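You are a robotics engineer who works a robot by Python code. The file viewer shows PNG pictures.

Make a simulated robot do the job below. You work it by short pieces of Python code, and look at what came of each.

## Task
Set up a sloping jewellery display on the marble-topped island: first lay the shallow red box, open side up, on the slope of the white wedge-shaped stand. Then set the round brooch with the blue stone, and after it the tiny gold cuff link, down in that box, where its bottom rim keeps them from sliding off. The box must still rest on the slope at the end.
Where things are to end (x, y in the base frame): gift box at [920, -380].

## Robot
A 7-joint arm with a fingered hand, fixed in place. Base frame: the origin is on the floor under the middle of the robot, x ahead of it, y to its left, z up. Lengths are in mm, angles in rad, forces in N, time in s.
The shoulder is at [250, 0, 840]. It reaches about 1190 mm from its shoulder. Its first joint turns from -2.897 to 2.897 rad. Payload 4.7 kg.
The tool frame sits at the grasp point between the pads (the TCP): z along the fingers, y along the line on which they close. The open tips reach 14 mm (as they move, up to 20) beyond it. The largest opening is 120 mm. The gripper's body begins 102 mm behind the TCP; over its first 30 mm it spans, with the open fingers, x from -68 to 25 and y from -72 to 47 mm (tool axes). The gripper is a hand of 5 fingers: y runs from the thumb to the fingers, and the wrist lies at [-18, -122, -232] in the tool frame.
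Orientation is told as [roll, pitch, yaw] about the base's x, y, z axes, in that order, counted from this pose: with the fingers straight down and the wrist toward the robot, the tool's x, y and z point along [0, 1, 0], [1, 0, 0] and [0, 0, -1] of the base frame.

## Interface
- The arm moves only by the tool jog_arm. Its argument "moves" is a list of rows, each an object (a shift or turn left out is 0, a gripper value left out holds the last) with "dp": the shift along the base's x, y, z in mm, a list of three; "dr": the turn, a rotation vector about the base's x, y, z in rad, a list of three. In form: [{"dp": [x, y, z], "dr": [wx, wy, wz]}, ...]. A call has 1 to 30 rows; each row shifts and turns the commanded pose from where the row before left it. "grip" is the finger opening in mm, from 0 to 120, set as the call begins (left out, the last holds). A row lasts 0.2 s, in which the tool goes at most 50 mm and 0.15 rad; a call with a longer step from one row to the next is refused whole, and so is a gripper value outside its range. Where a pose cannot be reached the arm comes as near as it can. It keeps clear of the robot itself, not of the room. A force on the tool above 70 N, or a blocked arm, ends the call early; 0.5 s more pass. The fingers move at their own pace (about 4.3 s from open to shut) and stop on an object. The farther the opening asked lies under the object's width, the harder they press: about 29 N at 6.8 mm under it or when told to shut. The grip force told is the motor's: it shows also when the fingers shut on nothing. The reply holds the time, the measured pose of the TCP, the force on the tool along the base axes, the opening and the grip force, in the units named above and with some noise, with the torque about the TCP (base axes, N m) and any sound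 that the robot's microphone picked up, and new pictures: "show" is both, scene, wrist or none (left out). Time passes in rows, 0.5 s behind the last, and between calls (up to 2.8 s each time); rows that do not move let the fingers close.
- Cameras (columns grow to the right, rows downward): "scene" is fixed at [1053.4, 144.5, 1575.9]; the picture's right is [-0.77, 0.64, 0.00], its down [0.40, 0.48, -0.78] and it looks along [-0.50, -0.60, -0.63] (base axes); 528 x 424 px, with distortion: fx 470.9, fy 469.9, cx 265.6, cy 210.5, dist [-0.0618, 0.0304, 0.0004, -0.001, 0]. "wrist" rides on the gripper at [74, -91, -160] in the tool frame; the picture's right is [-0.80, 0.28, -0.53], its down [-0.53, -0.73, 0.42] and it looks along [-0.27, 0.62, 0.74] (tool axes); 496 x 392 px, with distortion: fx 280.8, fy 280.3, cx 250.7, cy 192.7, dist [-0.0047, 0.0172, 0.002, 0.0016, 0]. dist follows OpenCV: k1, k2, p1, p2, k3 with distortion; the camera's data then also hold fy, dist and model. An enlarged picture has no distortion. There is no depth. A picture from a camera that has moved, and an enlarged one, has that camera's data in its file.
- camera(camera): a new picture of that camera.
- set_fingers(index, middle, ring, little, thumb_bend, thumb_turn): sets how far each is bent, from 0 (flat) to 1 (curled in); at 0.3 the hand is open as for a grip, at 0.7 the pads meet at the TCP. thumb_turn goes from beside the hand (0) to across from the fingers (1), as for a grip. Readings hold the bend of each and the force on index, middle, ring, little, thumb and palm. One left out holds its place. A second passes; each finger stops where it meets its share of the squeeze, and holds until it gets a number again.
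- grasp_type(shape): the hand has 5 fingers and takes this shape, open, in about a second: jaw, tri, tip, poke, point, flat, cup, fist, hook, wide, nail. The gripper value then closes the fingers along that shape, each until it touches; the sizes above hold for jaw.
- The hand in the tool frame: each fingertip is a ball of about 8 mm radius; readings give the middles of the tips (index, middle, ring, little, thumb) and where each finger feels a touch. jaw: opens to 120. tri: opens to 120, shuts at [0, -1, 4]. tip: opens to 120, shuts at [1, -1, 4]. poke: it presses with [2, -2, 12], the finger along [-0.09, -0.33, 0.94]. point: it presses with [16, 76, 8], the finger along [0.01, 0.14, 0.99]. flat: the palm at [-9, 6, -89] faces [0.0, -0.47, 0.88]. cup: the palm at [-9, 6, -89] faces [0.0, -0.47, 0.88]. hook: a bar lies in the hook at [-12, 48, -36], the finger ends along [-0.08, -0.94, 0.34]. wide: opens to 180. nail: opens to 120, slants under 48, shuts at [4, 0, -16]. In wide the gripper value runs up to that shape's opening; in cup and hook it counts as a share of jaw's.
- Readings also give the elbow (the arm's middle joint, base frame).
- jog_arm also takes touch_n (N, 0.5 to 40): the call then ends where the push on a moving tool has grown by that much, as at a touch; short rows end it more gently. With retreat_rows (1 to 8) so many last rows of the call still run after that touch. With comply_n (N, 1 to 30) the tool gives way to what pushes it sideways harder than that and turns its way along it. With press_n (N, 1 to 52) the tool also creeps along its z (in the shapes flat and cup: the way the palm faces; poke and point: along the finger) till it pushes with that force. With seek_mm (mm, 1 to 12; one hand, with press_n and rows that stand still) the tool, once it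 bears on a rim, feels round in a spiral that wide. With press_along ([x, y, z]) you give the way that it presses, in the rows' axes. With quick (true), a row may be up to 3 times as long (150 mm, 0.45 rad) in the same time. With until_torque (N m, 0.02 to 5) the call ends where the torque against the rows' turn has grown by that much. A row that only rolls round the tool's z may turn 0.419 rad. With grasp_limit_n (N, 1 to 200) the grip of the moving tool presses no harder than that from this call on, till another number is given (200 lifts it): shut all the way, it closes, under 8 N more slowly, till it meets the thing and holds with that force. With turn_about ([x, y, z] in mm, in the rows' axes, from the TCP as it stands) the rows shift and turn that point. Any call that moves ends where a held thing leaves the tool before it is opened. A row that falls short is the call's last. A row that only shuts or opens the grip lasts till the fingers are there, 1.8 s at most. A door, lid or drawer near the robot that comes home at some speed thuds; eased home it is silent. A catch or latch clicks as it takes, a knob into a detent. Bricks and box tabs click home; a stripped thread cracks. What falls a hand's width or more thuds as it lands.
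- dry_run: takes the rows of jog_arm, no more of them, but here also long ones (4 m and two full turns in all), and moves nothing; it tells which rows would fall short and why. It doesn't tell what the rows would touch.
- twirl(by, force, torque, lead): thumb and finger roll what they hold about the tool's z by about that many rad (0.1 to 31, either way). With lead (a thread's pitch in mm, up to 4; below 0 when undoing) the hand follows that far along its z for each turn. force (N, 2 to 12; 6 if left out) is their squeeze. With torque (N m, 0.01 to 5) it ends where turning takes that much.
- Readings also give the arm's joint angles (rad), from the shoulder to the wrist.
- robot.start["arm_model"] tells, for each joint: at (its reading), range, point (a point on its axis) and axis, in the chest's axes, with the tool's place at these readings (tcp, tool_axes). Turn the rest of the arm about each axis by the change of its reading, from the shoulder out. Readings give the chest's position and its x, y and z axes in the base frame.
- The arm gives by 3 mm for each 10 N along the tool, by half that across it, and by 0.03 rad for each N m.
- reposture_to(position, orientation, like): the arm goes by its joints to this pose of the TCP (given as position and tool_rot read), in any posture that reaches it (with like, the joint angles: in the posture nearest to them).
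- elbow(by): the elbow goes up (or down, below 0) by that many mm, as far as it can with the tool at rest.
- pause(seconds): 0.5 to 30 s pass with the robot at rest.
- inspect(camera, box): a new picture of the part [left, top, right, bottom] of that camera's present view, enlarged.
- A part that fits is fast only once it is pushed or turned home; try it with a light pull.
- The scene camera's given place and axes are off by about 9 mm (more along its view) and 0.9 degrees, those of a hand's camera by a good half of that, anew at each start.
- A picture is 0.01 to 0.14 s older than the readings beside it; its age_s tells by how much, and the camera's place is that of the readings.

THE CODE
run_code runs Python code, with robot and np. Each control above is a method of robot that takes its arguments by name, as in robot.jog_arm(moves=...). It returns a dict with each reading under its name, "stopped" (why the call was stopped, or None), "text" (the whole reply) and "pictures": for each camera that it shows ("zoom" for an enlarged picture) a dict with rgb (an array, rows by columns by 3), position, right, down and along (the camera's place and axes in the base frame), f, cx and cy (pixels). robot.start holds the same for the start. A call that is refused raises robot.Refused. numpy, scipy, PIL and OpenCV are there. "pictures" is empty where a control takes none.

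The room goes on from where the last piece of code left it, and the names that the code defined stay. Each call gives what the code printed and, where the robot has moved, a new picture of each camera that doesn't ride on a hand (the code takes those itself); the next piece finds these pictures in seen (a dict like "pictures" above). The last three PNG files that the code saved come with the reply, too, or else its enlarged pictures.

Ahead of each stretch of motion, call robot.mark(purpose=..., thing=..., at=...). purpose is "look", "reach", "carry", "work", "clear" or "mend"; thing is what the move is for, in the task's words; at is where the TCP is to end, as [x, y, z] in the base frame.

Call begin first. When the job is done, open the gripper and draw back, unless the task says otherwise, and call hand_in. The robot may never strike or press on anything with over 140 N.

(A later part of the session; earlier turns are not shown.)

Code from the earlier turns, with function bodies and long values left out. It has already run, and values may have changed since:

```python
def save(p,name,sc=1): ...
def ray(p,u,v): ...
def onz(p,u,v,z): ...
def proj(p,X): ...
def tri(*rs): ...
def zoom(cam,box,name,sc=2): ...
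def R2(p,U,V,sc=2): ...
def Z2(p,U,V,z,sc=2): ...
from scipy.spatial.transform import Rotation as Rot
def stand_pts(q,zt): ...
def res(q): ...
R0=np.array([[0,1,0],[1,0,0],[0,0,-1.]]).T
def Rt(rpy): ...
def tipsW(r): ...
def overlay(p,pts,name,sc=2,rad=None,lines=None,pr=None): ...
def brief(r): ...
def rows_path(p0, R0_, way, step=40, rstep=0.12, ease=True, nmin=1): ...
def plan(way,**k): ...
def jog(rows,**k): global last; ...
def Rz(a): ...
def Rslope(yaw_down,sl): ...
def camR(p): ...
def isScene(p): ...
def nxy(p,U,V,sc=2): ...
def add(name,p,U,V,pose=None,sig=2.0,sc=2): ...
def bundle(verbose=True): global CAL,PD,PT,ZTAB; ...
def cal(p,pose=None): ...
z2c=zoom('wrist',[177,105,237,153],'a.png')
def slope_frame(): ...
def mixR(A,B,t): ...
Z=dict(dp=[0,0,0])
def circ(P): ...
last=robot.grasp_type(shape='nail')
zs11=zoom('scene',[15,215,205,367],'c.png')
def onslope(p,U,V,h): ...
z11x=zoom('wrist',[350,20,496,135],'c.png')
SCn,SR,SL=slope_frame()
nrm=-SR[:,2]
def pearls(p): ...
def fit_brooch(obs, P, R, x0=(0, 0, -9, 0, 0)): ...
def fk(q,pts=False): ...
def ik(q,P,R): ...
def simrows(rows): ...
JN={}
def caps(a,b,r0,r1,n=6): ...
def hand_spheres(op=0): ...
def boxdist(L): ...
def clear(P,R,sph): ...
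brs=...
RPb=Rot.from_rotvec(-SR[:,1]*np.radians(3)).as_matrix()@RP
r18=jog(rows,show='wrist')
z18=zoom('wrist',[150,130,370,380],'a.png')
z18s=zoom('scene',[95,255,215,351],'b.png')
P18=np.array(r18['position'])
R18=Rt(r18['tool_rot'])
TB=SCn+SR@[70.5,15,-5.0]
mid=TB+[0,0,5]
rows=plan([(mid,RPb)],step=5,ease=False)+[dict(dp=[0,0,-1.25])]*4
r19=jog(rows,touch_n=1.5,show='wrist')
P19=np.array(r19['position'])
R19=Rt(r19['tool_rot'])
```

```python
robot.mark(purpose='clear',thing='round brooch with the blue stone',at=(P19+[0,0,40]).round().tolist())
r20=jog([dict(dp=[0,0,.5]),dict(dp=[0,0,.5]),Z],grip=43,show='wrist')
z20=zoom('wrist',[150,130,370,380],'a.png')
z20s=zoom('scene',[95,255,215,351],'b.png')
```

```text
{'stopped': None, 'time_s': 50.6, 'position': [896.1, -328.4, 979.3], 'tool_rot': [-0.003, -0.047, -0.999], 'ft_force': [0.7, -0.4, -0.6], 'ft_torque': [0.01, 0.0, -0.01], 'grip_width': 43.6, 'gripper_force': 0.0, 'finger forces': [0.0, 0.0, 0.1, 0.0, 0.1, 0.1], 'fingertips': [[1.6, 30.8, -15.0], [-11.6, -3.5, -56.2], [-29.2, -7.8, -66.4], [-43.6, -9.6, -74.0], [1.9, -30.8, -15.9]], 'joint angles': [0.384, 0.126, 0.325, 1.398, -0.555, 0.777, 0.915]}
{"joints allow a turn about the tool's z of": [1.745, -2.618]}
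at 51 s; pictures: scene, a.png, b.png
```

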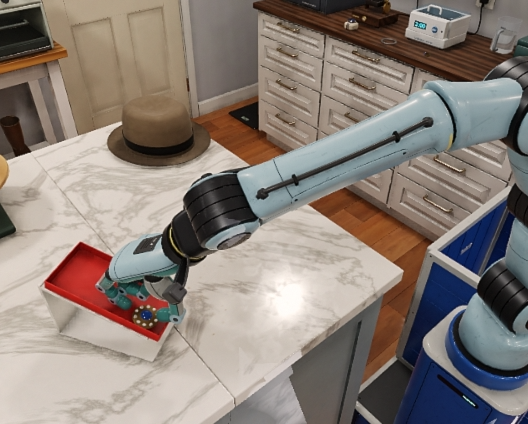

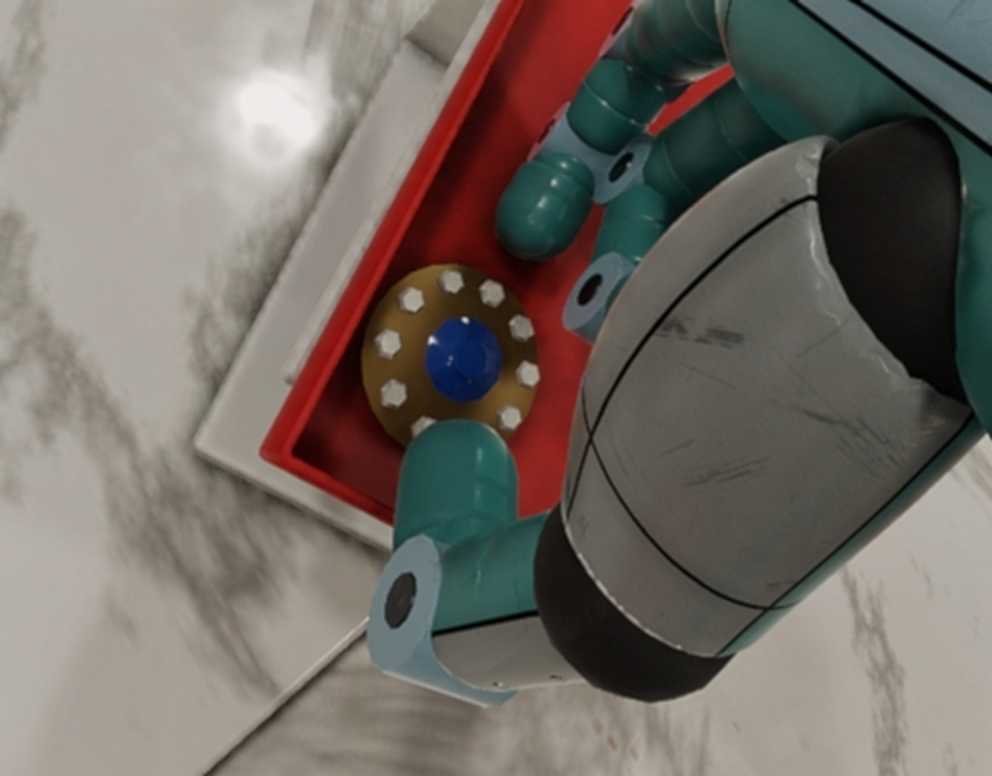

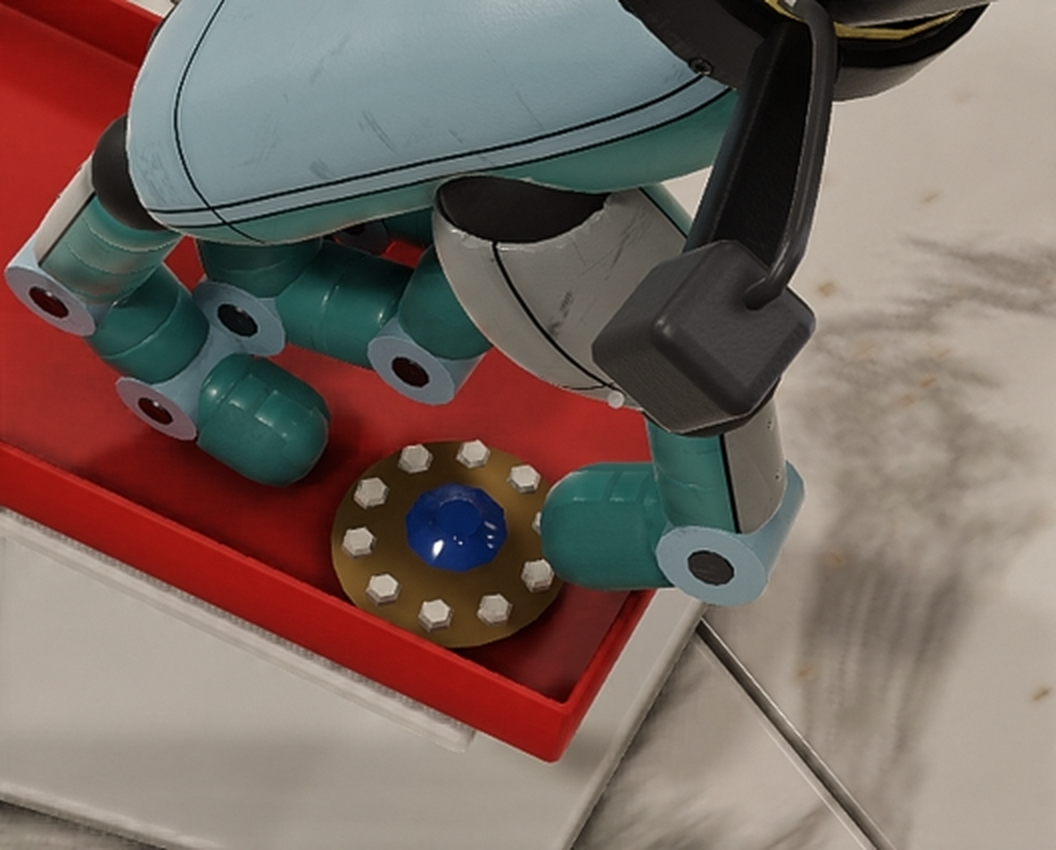

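```python
print('brooch',onslope(cal(z20s),458,514,14.1))
CU=np.array([598.6,-511.8,901.3]);Rcu=Rz(0.30)@R0
p0=np.array(last['position']);Rc=Rt(last['tool_rot'])
r=jog(plan([(p0+[0,0,28],Rc),(p0+[-35,-12,68],mixR(Rc,Rcu,.08))],step=22))
last=robot.grasp_type(shape='tip');brief(last)
robot.mark(purpose='reach',thing='tiny gold cuff link',at=[599,-512,920])
rows=plan([([740,-420,1030],mixR(Rc,Rcu,.55)),([615,-502,975],Rcu),(CU+[0,0,46],Rcu)],step=26,rstep=.085)
qs=np.array([q for P,R,q in simrows(rows)]);print(len(rows),np.abs(np.diff(qs,axis=0)).max(0),qs[:,5].min(),robot.dry_run(moves=rows)['text'][:30])
r21=jog(rows,grip=20,show='wrist');print(tipsW(r21)[[0,4]])
z21=zoom('wrist',[160,170,330,330],'a.png')
z21s=zoom('scene',[187,160,275,231],'b.png')
zs21=zoom('scene',[15,215,205,367],'c.png')
```

```text
brooch [ 71.61   18.794 -14.1  ]
{'stopped': None, 'time_s': 52.4, 'position': [862.4, -341.0, 1046.7], 'tool_rot': [-0.003, -0.043, -0.894], 'ft_force': [1.4, -0.4, 0.2], 'ft_torque': [0.02, 0.0, -0.04], 'grip_width': 43.6, 'gripper_force': 0.1, 'finger forces': [0.0, 0.1, 0.0, 0.0, 0.0, 0.1], 'fingertips': [[1.6, 30.8, -15.0], [-11.6, -3.5, -56.2], [-28.5, -8.0, -66.1], [-43.7, -9.7, -73.4], [1.9, -30.8, -15.9]], 'joint angles': [0.449, 0.073, 0.262, 1.393, -0.389, 0.813, 0.627]}
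{"joints allow a turn about the tool's z of": [1.745, -2.443]}
{'stopped': None, 'time_s': 53.3, 'position': [862.6, -341.0, 1046.2], 'tool_rot': [-0.003, -0.043, -0.895], 'ft_force': [0.4, -0.4, 0.0], 'ft_torque': [0.0, 0.01, 0.06], 'grip_width': 109.0, 'gripper_force': 0.0, 'finger forces': [0.0, 0.1, 0.0, 0.1, 0.0, 0.0], 'fingertips': [[0.7, 64.2, 3.4], [-11.6, -3.5, -56.2], [-28.5, -8.0, -66.1], [-43.7, -9.7, -73.4], [0.9, -68.3, 2.7]], 'joint angles': [0.449, 0.072, 0.264, 1.395, -0.391, 0.812, 0.63]}
18 [0.053 0.028 0.015 0.027 0.126 0.068 0.2  ] 0.7089185498611985 every row is in reach
fingerti
{'stopped': None, 'time_s': 57.5, 'position': [596.8, -512.8, 949.3], 'tool_rot': [0.002, -0.001, 0.299], 'ft_force': [0.1, -0.8, -0.2], 'ft_torque': [0.03, 0.01, -0.02], 'grip_width': 18.6, 'gripper_force': 0.1, 'finger forces': [0.1, 0.1, 0.0, 0.0, 0.0, 0.1], 'fingertips': [[1.3, 19.0, 5.5], [-10.0, -5.1, -55.3], [-28.5, -8.0, -66.1], [-42.5, -10.3, -73.9], [-0.2, -18.7, 4.5]], 'joint angles': [1.176, 0.14, 0.356, 1.391, 0.681, 1.265, -1.691]}
{"joints allow a turn about the tool's z of": [4.189, -1.571]}
[[ 614.576 -505.949  943.822]
 [ 578.99  -518.49   944.781]]
at 57 s; pictures: scene, a.png, b.png, c.png
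```

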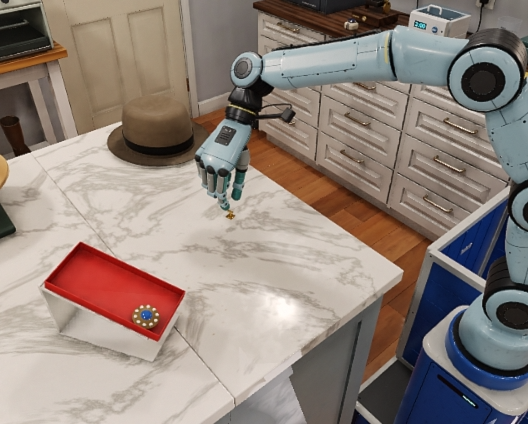

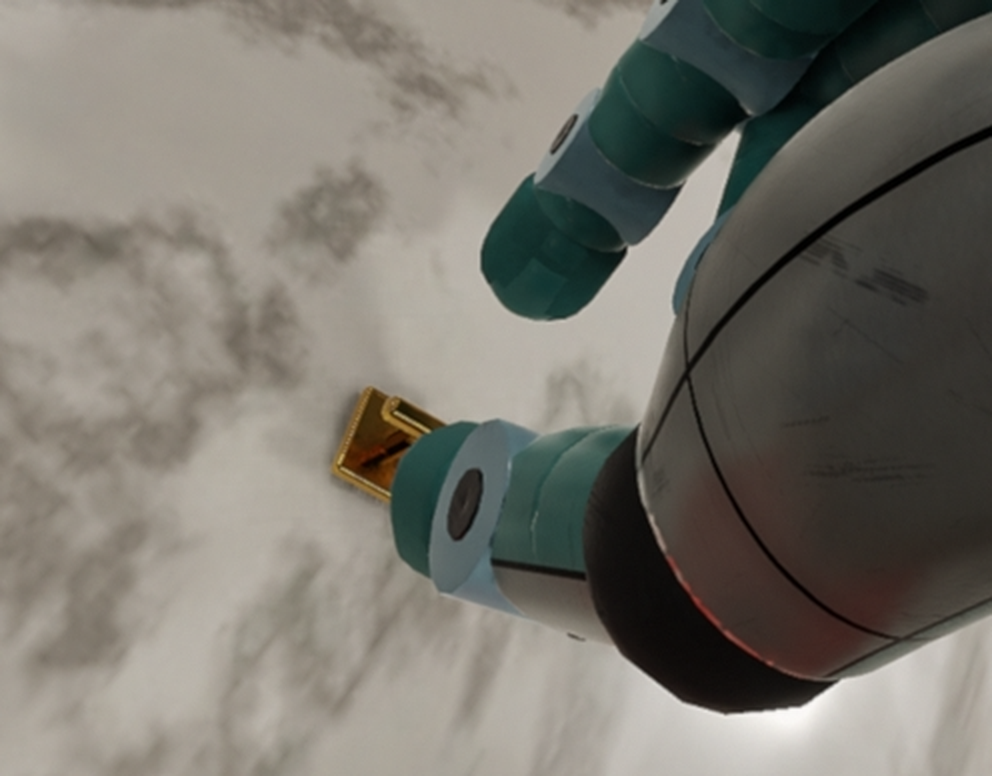

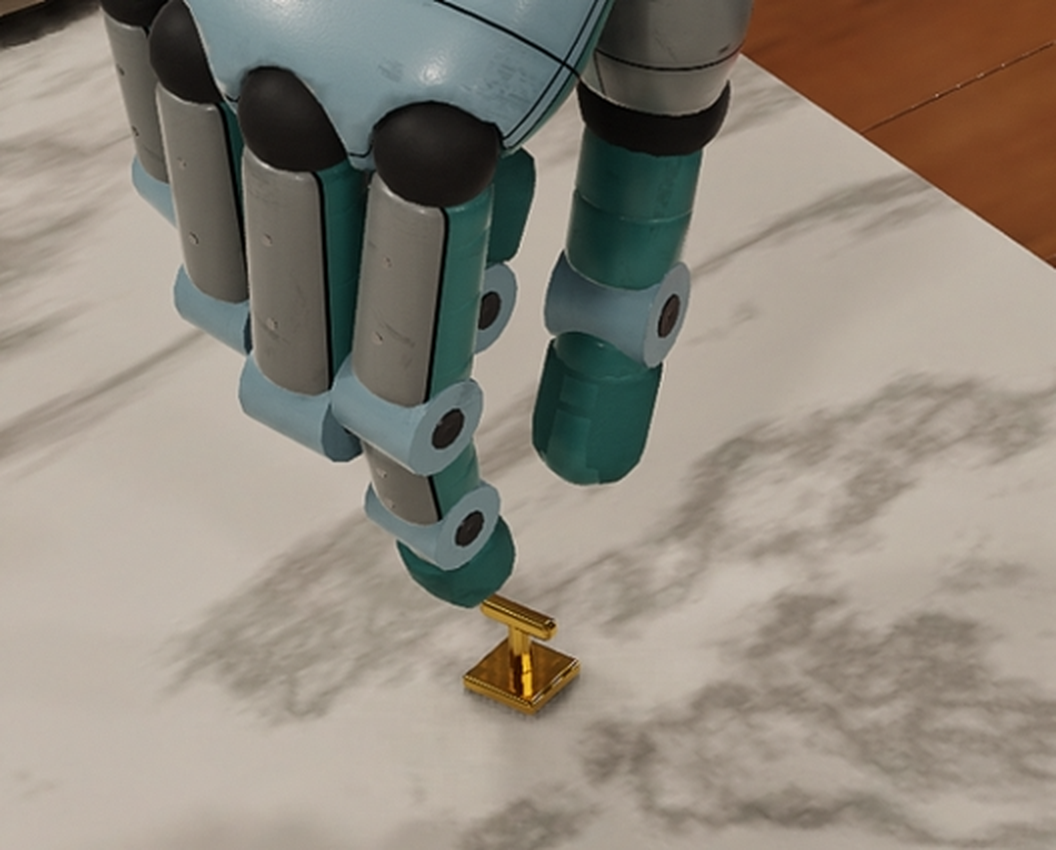

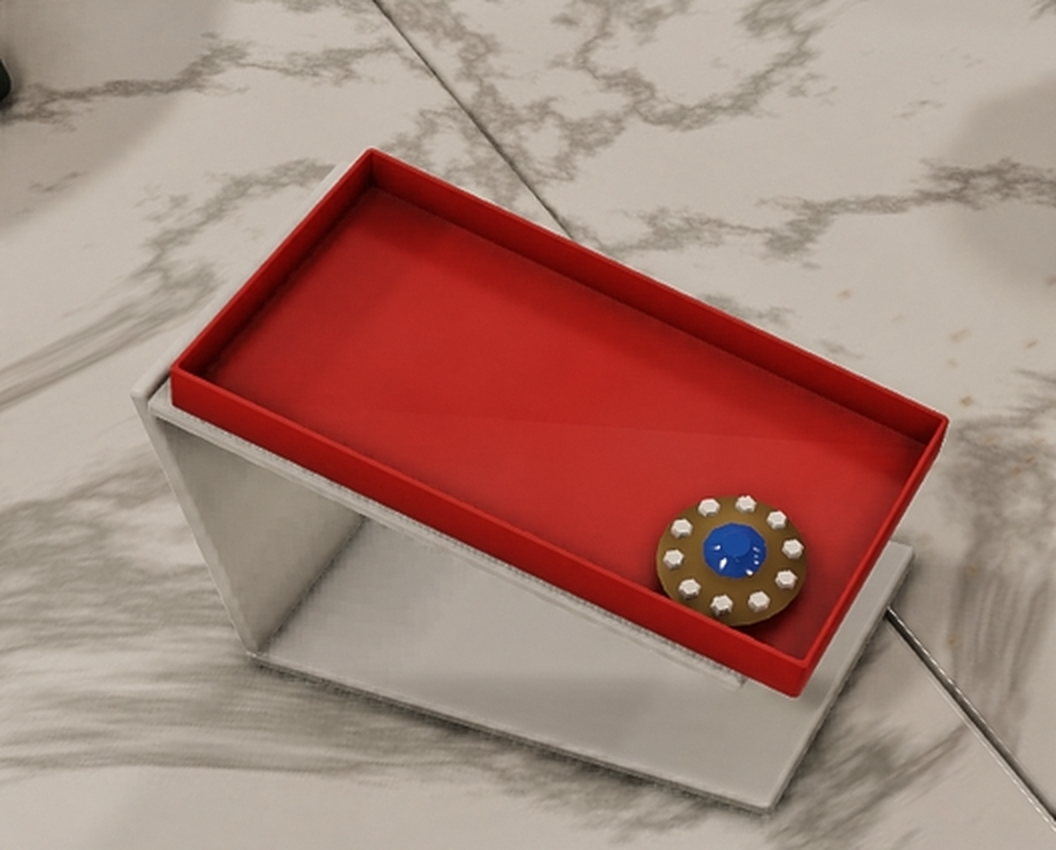

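```python
P21=np.array(r21['position']);R21=Rt(r21['tool_rot'])
print([Z2(cal(z21),U,V,904.2) for U,V in[(371,386),(337,469)]],[Z2(cal(z2c,2),U,V,904.2) for U,V in[(372,264),(334,450)]])
for n,a,b in[('tIP',(465,503),(668,316)),('iDIP',(563,133),(469,528)),('iPIP',(668,-12),(448,428))]:
    X,m=tri(R2(cal(z21),*a),R2(cal(z21s),*b));print(n,R21.T@(X-P21),m[0])
tg=CU+[0,0,18.4]-Rcu@[.6,-.3,0]
r22=jog(plan([(tg,Rcu)],step=7,ease=False),touch_n=2.5,show='wrist');print(tg,tipsW(r22)[[0,4]],tipsW(r22)[[0,4]].mean(0))
z22=zoom('wrist',[200,190,310,290],'a.png')
z22s=zoom('scene',[200,180,262,230],'b.png')
```

```text
[array([ 603.055, -503.632,  904.2  ]), array([ 588.191, -508.196,  904.2  ])] [array([ 603.526, -502.233,  904.2  ]), array([ 588.67, -506.78,  904.2 ])]
tIP [ 12.059 -30.937 -19.995] 0.1912378746115698
iDIP [ 12.386  30.031 -11.569] 0.13037697638519785
iPIP [ 15.911  37.882 -39.466] 0.29897787141296883
{'stopped': None, 'time_s': 59.1, 'position': [600.4, -511.0, 918.8], 'tool_rot': [0.002, 0.001, 0.299], 'ft_force': [-0.6, -0.4, 0.2], 'ft_torque': [0.01, -0.01, 0.01], 'grip_width': 18.6, 'gripper_force': 0.1, 'finger forces': [0.1, 0.0, 0.1, 0.1, 0.0, 0.0], 'fingertips': [[1.3, 19.0, 5.5], [-10.0, -5.1, -55.3], [-28.5, -8.0, -66.1], [-42.5, -10.3, -73.9], [-0.2, -18.7, 4.5]], 'joint angles': [1.171, 0.141, 0.387, 1.419, 0.693, 1.216, -1.726]}
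{"joints allow a turn about the tool's z of": [1.222, -1.745]}
[ 599.064 -512.285  919.7  ] [[ 618.166 -504.152  913.284]
 [ 582.582 -516.692  914.318]] [ 600.374 -510.422  913.801]
at 59 s; pictures: scene, a.png, b.png
```

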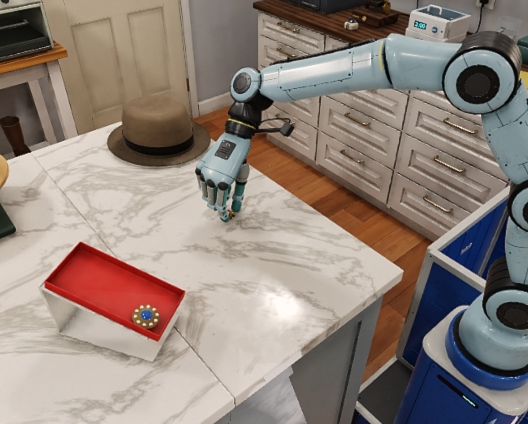

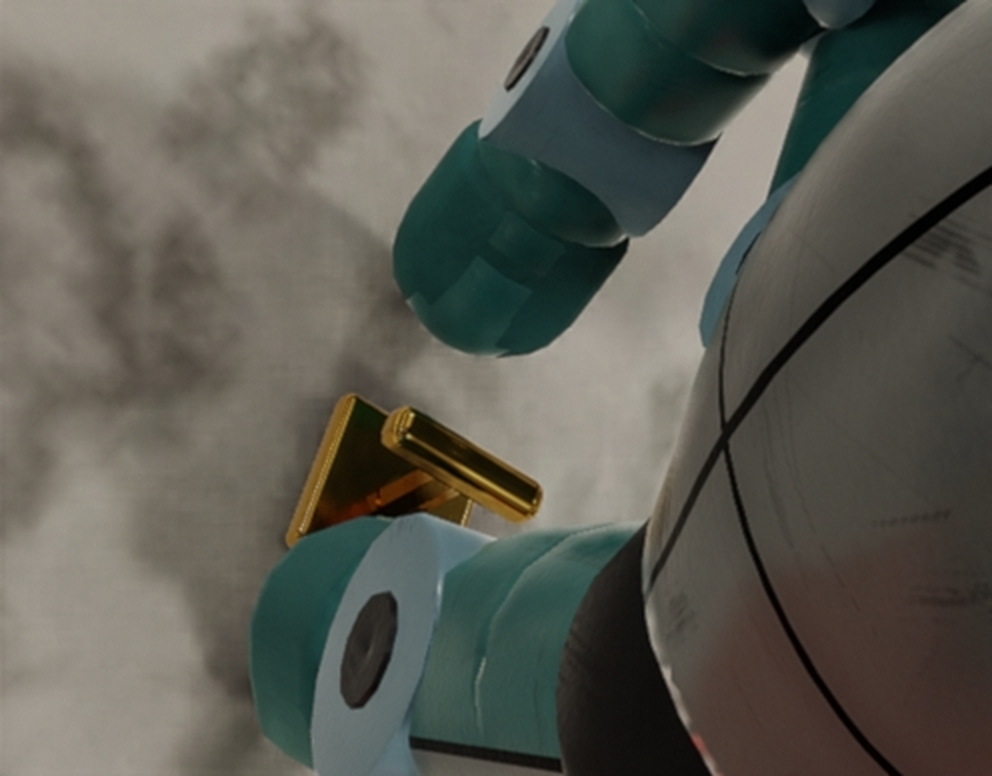

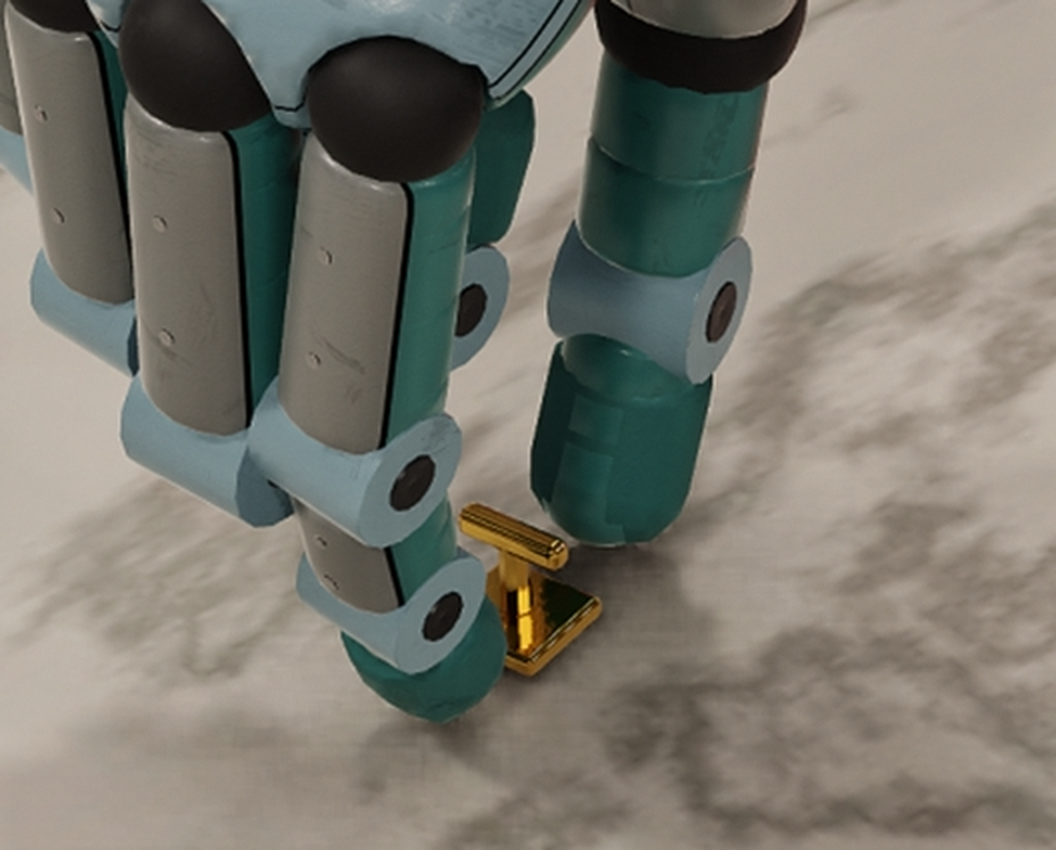

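```python
P22=np.array(r22['position']);R22=Rt(r22['tool_rot'])
for n,a,b in[('bar',(462,463),(515,537)),('tIP',(369,650),(722,312)),('iDIP',(526,59),(442,616))]:
    X,m=tri(R2(cal(z22),*a),R2(cal(z22s),*b));print(n,X,R22.T@(X-P22),m[0])
print(R22.T@(Z2(cal(z22),462,463,916.5)-P22))
```

```text
bar [ 598.588 -511.502  916.358] [ 0.049 -1.877  2.444] 0.12557957675607154
tIP [ 566.514 -508.36   939.027] [ 12.545 -31.625 -20.17 ] 0.1806857705120357
iDIP [ 624.761 -490.332  930.434] [ 12.599  29.356 -11.638] 0.2521548753573944
[ 0.248 -2.015  2.303]
at 59 s; pictures: none, as the robot has not moved
```

```python
dv=R22@[-.6,-.7,-.9]
r23=jog([dict(dp=dv.tolist())]+[Z]*4,grip=0,grasp_limit_n=5,show='wrist')
z23=zoom('wrist',[200,190,310,290],'a.png')
z23s=zoom('scene',[200,180,262,230],'b.png')
```

```text
{'stopped': None, 'time_s': 60.9, 'position': [598.6, -510.4, 918.6], 'tool_rot': [0.002, 0.001, 0.299], 'ft_force': [-0.3, 0.6, 0.2], 'ft_torque': [0.01, 0.0, 0.0], 'grip_width': 9.5, 'gripper_force': 5.5, 'finger forces': [5.6, 0.0, 0.1, 0.1, 5.7, 0.0], 'fingertips': [[1.2, 14.3, 4.2], [-10.5, -3.8, -66.1], [-29.3, -8.5, -74.2], [-42.7, -7.4, -81.2], [-0.6, -15.4, 4.4]], 'joint angles': [1.173, 0.143, 0.386, 1.417, 0.693, 1.218, -1.726]}
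{'mean force': [-0.33, 0.07, -0.19], 'touch': [[1.7, 8.2, 4.9], None, None, None, [0.2, -8.5, 3.9]], "joints allow a turn about the tool's z of": [1.222, -1.745]}
at 61 s; pictures: scene, a.png, b.png
```

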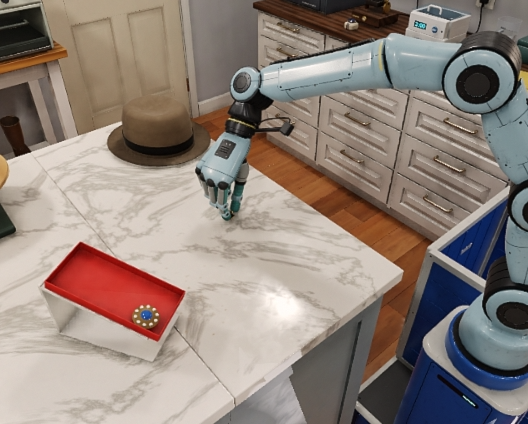

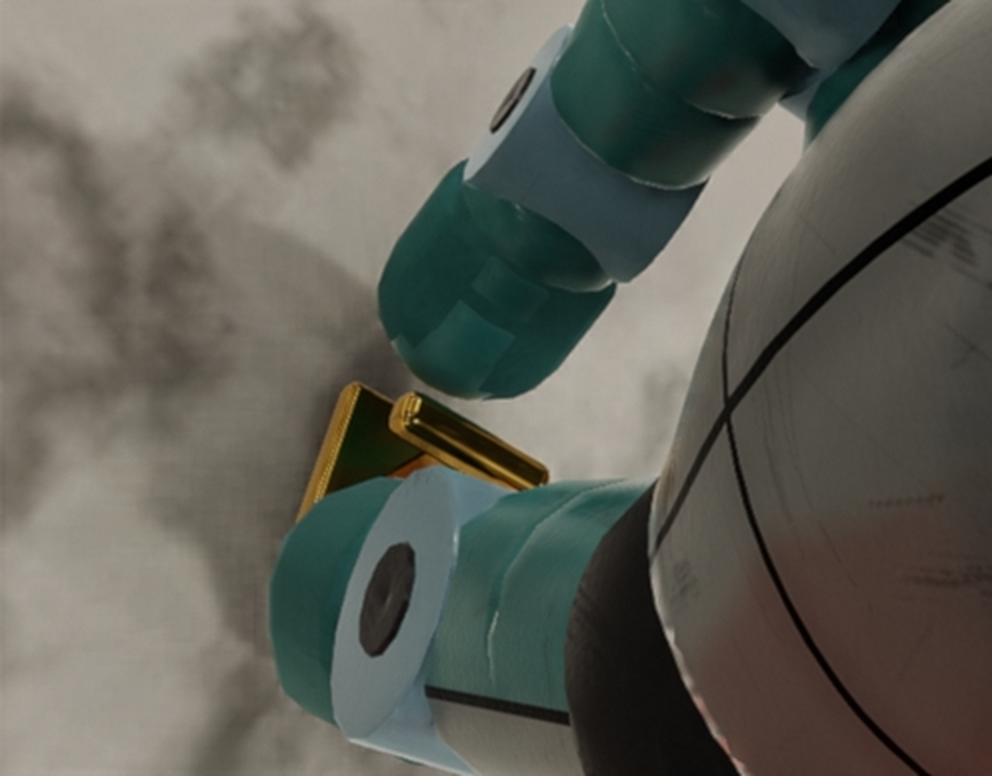

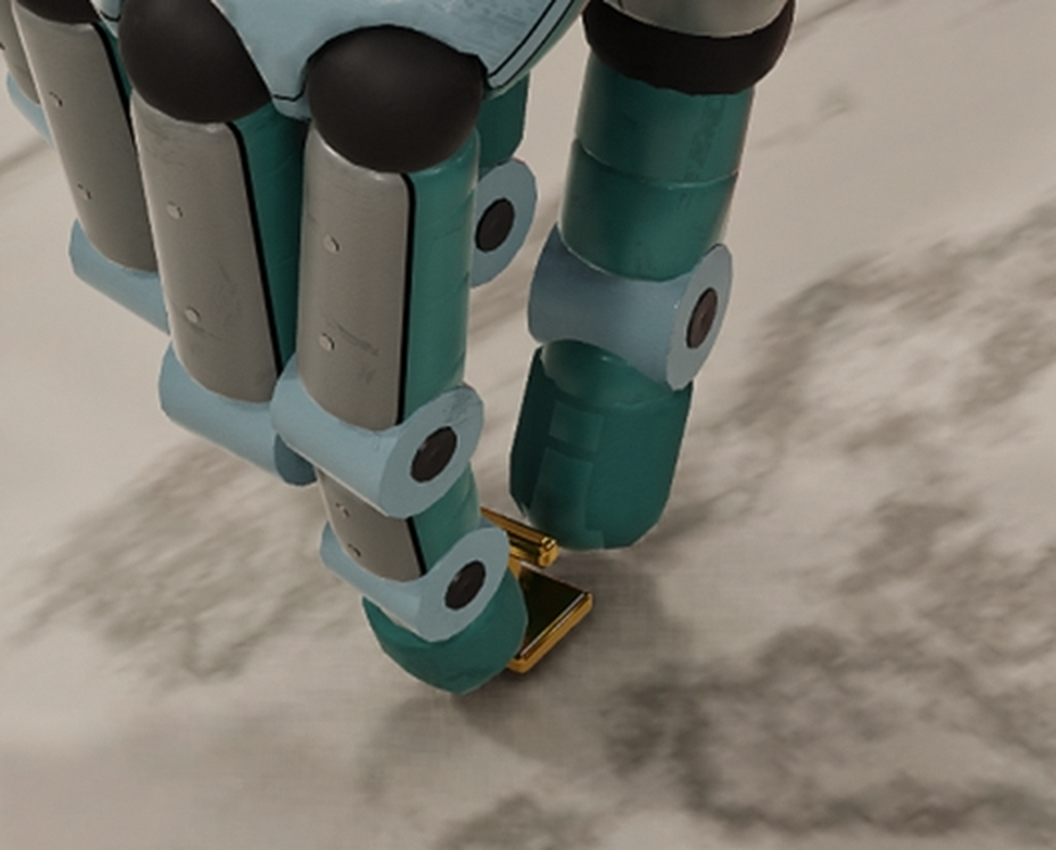

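```python
robot.mark(purpose='carry',thing='tiny gold cuff link',at=(SCn+SR@[88,-12,-19.5]).round().tolist())
r24=jog([dict(dp=[0,0,d]) for d in(4,8,8,6)],show='wrist')
z24=zoom('wrist',[200,190,310,290],'a.png')
z24s=zoom('scene',[200,172,262,222],'b.png')
```

```text
{'stopped': None, 'time_s': 62.2, 'position': [600.6, -510.8, 945.5], 'tool_rot': [0.0, 0.001, 0.299], 'ft_force': [0.1, -0.2, -0.4], 'ft_torque': [-0.03, 0.04, -0.02], 'grip_width': 9.5, 'gripper_force': 5.2, 'finger forces': [5.8, 0.0, 0.0, 0.0, 5.7, 0.1], 'fingertips': [[1.2, 14.3, 4.2], [-10.2, -2.9, -67.7], [-29.8, -6.7, -77.0], [-44.2, -7.3, -81.6], [-0.6, -15.4, 4.4]], 'joint angles': [1.171, 0.14, 0.361, 1.393, 0.681, 1.257, -1.689]}
{'touch': [[1.5, 7.4, 4.4], None, None, None, [-0.1, -7.8, 3.2]], "joints allow a turn about the tool's z of": [1.222, -1.745]}
at 62 s; pictures: scene, a.png, b.png
```

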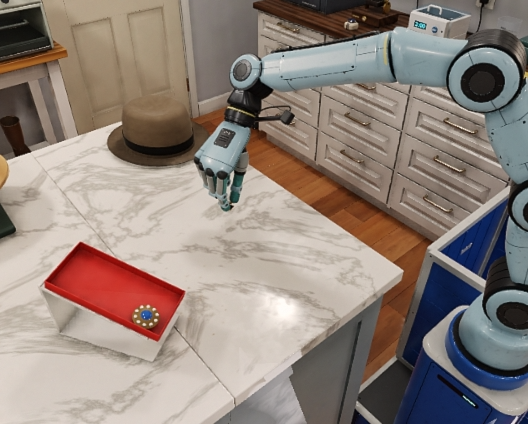

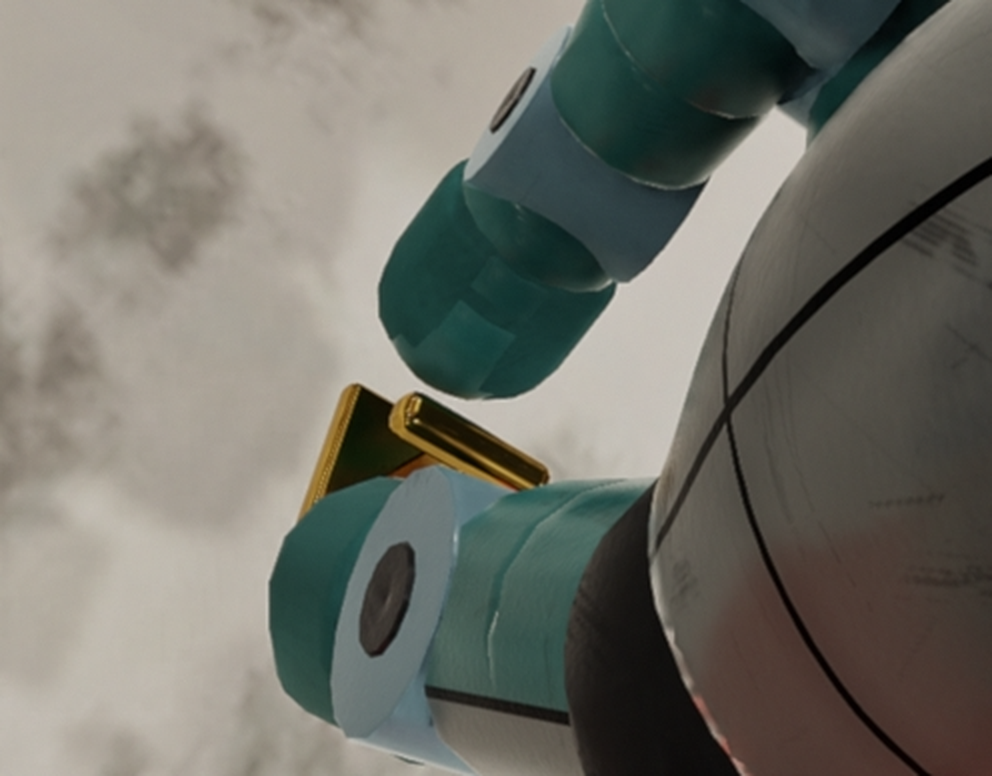

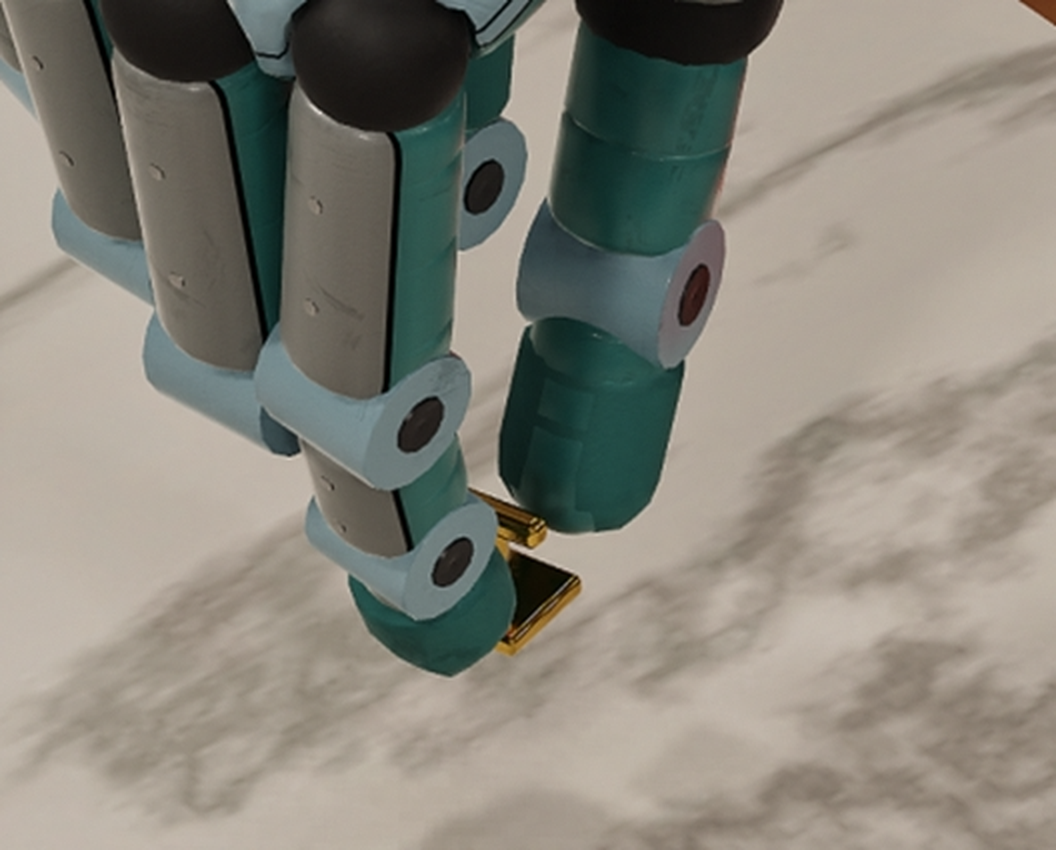

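```python
BRS=onslope(cal(zs21),738,544,14.1);print(BRS)
def broochdist(L):
    r=np.hypot(L[0]-BRS[0],L[1]-BRS[1]);h=-L[2]-2;p=np.array([r,h])
    pr=np.array([[0,12.1],[4,12.1],[19,7.7],[21,4],[21,0]]);m=1e9
    for a,b in zip(pr[:-1],pr[1:]):
        t=np.clip((p-a)@(b-a)/((b-a)@(b-a)),0,1);m=min(m,np.linalg.norm(p-a-t*(b-a)))
    return -m if (r<21 and h<np.interp(r,pr[:4,0],pr[:4,1])) else m
def tipsph(op):
    o=np.array([0,op,0])
    return dict(thumb=caps([-.6,-15.4,4.4]-o,[.5,-28,-20]-o*.8,9.7,11.5),index=caps([1.2,14.3,4.8]+o,[3,26,-11.5]+o*.8,8.9,10))
cuffp=[np.array([a,b-.5,17.4]) for a in(-8,0,8) for b in(-8,0,8)]
def cl2(x,y,a,h=19.6):
    P=SCn+SR@[x,y,-h];R=SR@Rot.from_rotvec([0,0,-a]).as_matrix();out={}
    for op in(0,4):
        for k,v in tipsph(op).items():
            Ls=[((P+R@c-SCn)@SR,r) for c,r in v]
            out[k+'_box']=min(out.get(k+'_box',99),min(boxdist(L)-r for L,r in Ls));out[k+'_br']=min(out.get(k+'_br',99),min(broochdist(L)-r for L,r in Ls))
    out['cuff_br']=min(broochdist((P+R@c-SCn)@SR) for c in cuffp)
    return out
for a in np.radians([-90,-60,-30,0,10,20,30,40,50,60]):
    best={}
    for x in np.arange(66,94,2.):
        for y in np.arange(-28,-7,1.5):
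            m=min(cl2(x,y,a).values())
            for th in(1,2,3):
                if m>=th and (th not in best or (x,m)>best[th][:2]): best[th]=(x,round(m,1),y)
    print(round(np.degrees(a)),{k:[float(z) for z in v] for k,v in best.items()})
```

```text
[ 72.412  19.044 -14.1  ]
-90 {1: [70.0, 1.7, -28.0], 2: [68.0, 3.4, -28.0], 3: [68.0, 3.4, -28.0]}
-60 {1: [74.0, 1.1, -22.0], 2: [72.0, 2.8, -20.5], 3: [70.0, 3.5, -19.0]}
-30 {}
0 {}
10 {}
20 {}
30 {}
40 {}
50 {1: [74.0, 2.0, -16.0], 2: [74.0, 2.0, -16.0]}
60 {1: [72.0, 1.9, -22.0], 2: [70.0, 3.5, -19.0], 3: [70.0, 3.5, -19.0]}
at 62 s; pictures: none, as the robot has not moved
```

```python
BXS=np.array([((-86.5,-47,-4),(106.5,46,2)),((104.2,-47,0),(106.5,46,18.3)),((-86.5,-47,0),(106.5,-44.7,18.3)),((-86.5,43.5,0),(106.5,46.5,18.3))])
def boxd(L,skip=0):
    p=L*[1,1,-1];d=np.maximum(BXS[skip:,0]-p[:,None],p[:,None]-BXS[skip:,1]);return (np.linalg.norm(np.maximum(d,0),axis=2)+np.minimum(d.max(2),0)).min(1)
pr=np.array([[0,12.1],[4,12.1],[19,7.7],[21,4],[21,0]])
def brd(L):
    p=np.c_[np.hypot(L[:,0]-BRS[0],L[:,1]-BRS[1]),-L[:,2]-2];a=pr[:-1];b=pr[1:]-a
    t=np.clip(((p[:,None]-a)*b).sum(2)/(b*b).sum(1),0,1);m=np.linalg.norm(p[:,None]-a-t[...,None]*b,axis=2).min(1)
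    return np.where((p[:,0]<21)&(p[:,1]<np.interp(p[:,0],pr[:4,0],pr[:4,1])),-m,m)
sp=[x for op in(0,4) for v in tipsph(op).values() for x in v];SPc=np.array([c for c,r in sp]);SPr=np.array([r for c,r in sp]);CP=np.array(cuffp)
def Rl(a,b): return Rot.from_rotvec([0,0,-a]).as_matrix()@Rot.from_rotvec([b,0,0]).as_matrix()
def cl3(x,y,a,b):
    R=Rl(a,b);c=CP@R.T;P=np.array([x,y,0])-c.mean(0);P[2]=-2-c[:,2].max()
    L=P+SPc@R.T
    return min((boxd(L,1)-SPr).min(),(brd(L)-SPr).min(),brd(P+c).min()),(-L[:,2]-2-SPr).min(),P
for a in(-90,-75,-60,-45,-30,0,15,30,45):
  for b in(-18,-10,0,10,18):
    best={}
    for x in np.arange(66,95,1.):
        for y in np.arange(-28,-7,1.):
            m,fl,_=cl3(x,y,np.radians(a),np.radians(b))
            for th in(1,2,3):
                if m>=th and (th not in best or (x,m)>best[th][:2]): best[th]=(x,round(m,1),y)
    if best: print(a,b,round(fl,1),{k:[float(z) for z in v] for k,v in best.items()})
```

```text
-90 0 3.3 {1: [71.0, 1.1, -12.0], 2: [69.0, 2.8, -13.0], 3: [68.0, 3.7, -14.0]}
-90 10 1.6 {1: [77.0, 1.2, -11.0], 2: [76.0, 2.1, -12.0], 3: [74.0, 3.9, -28.0]}
-90 18 -0.3 {1: [80.0, 1.4, -12.0], 2: [79.0, 2.4, -28.0], 3: [78.0, 3.3, -14.0]}
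-75 -10 1.2 {1: [66.0, 1.0, -11.0]}
-75 0 3.3 {1: [72.0, 1.0, -12.0], 2: [70.0, 2.7, -14.0], 3: [69.0, 3.6, -25.0]}
-75 10 1.6 {1: [77.0, 1.9, -28.0], 2: [76.0, 2.7, -15.0], 3: [75.0, 3.6, -16.0]}
-75 18 -0.3 {1: [81.0, 1.1, -28.0], 2: [80.0, 2.0, -16.0], 3: [78.0, 3.9, -27.0]}
-60 -10 1.2 {1: [69.0, 1.0, -13.0], 2: [67.0, 2.6, -18.0], 3: [66.0, 3.4, -15.0]}
-60 0 3.3 {1: [74.0, 1.3, -16.0], 2: [73.0, 2.2, -21.0], 3: [72.0, 3.1, -20.0]}
-60 10 1.6 {1: [79.0, 1.7, -24.0], 2: [78.0, 2.6, -21.0], 3: [77.0, 3.5, -22.0]}
-60 18 -0.3 {1: [82.0, 1.6, -26.0], 2: [81.0, 2.5, -23.0], 3: [80.0, 3.5, -24.0]}
-45 -10 1.2 {1: [69.0, 1.1, -14.0]}
-45 0 3.3 {1: [69.0, 1.2, -18.0], 2: [66.0, 2.1, -17.0]}
-45 10 1.6 {1: [73.0, 1.0, -22.0], 2: [69.0, 2.1, -21.0], 3: [66.0, 3.0, -20.0]}
-45 18 -0.3 {1: [73.0, 1.4, -24.0], 2: [70.0, 2.0, -23.0], 3: [66.0, 3.5, -22.0]}
45 -10 1.2 {1: [81.0, 1.3, -14.0]}
45 0 3.3 {1: [76.0, 1.0, -15.0]}
45 10 1.6 {1: [70.0, 1.5, -22.0]}
at 62 s; pictures: none, as the robot has not moved
```

```python
a_,b_=np.radians(-63),np.radians(11)
m,fl,PL=cl3(78,-22,a_,b_);TC=SCn+SR@PL;RC=SR@Rl(a_,b_);print(m,fl,PL,TC,Rot.from_matrix(RC@R0.T).as_euler('xyz'))
p0=np.array(last['position']);Rc=Rt(last['tool_rot'])
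rows=plan([([700,-450,985],mixR(Rc,RC,.35)),([800,-378,1030],mixR(Rc,RC,.85)),(TC+nrm*27,RC)],step=20)
sim=simrows(rows);qs=np.array([q for P,R,q in sim]);print(len(rows),np.abs(np.diff(qs,axis=0)).max(0),qs[:,5].min(),qs[-1])
cl=[round(float(min((boxd((P+SPc@R.T-SCn)@SR)-SPr).min(),boxd((P+CP@R.T-SCn)@SR).min()))) for P,R,q in sim];print(cl)
t=robot.dry_run(moves=rows+[dict(dp=(-nrm*27).tolist())])['text'];print(t[:25])
assert min(cl)>=12 and qs[:,5].min()>.35 and t.startswith('every')
robot.mark(purpose='carry',thing='tiny gold cuff link',at=TC.round().tolist())
r25=jog(rows,show='wrist');print((np.array(r25['position'])-SCn)@SR)
z25=zoom('wrist',[130,160,340,380],'a.png')
z25s=zoom('scene',[105,245,215,333],'b.png')
z25c=zoom('wrist',[200,190,310,290],'c.png')
```

```text
2.5560141195545683 1.4077653613738796 [ 74.604 -20.27  -20.511] [ 860.819 -339.592  991.5  ] [-0.142 -0.09  -0.534]
19 [0.051 0.022 0.012 0.017 0.123 0.058 0.178] 0.6061351228675456 [ 0.466  0.013  0.304  1.501 -0.281  0.608  0.198]
[240, 226, 208, 191, 173, 155, 138, 121, 105, 89, 76, 63, 53, 40, 28, 20, 16, 17, 18]
every row is in reach
fin
{'stopped': None, 'time_s': 66.4, 'position': [854.1, -333.7, 1016.8], 'tool_rot': [-0.139, -0.091, -0.534], 'ft_force': [0.3, -0.3, 0.3], 'ft_torque': [-0.02, -0.02, -0.03], 'grip_width': 9.5, 'gripper_force': 5.0, 'finger forces': [5.4, 0.0, 0.1, 0.1, 5.5, 0.0], 'fingertips': [[1.2, 14.3, 4.2], [-10.2, -2.9, -67.7], [-29.8, -6.7, -77.0], [-44.2, -7.3, -81.6], [0.7, -15.0, 3.4]], 'joint angles': [0.471, 0.005, 0.316, 1.497, -0.269, 0.604, 0.185]}
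{'touch': [[0.8, 7.8, 5.0], None, None, None, [-0.2, -8.3, 3.1]], "joints allow a turn about the tool's z of": [2.269, -2.269]}
[ 74.918 -22.726 -47.229]
at 66 s; pictures: scene, a.png, b.png, c.png
```

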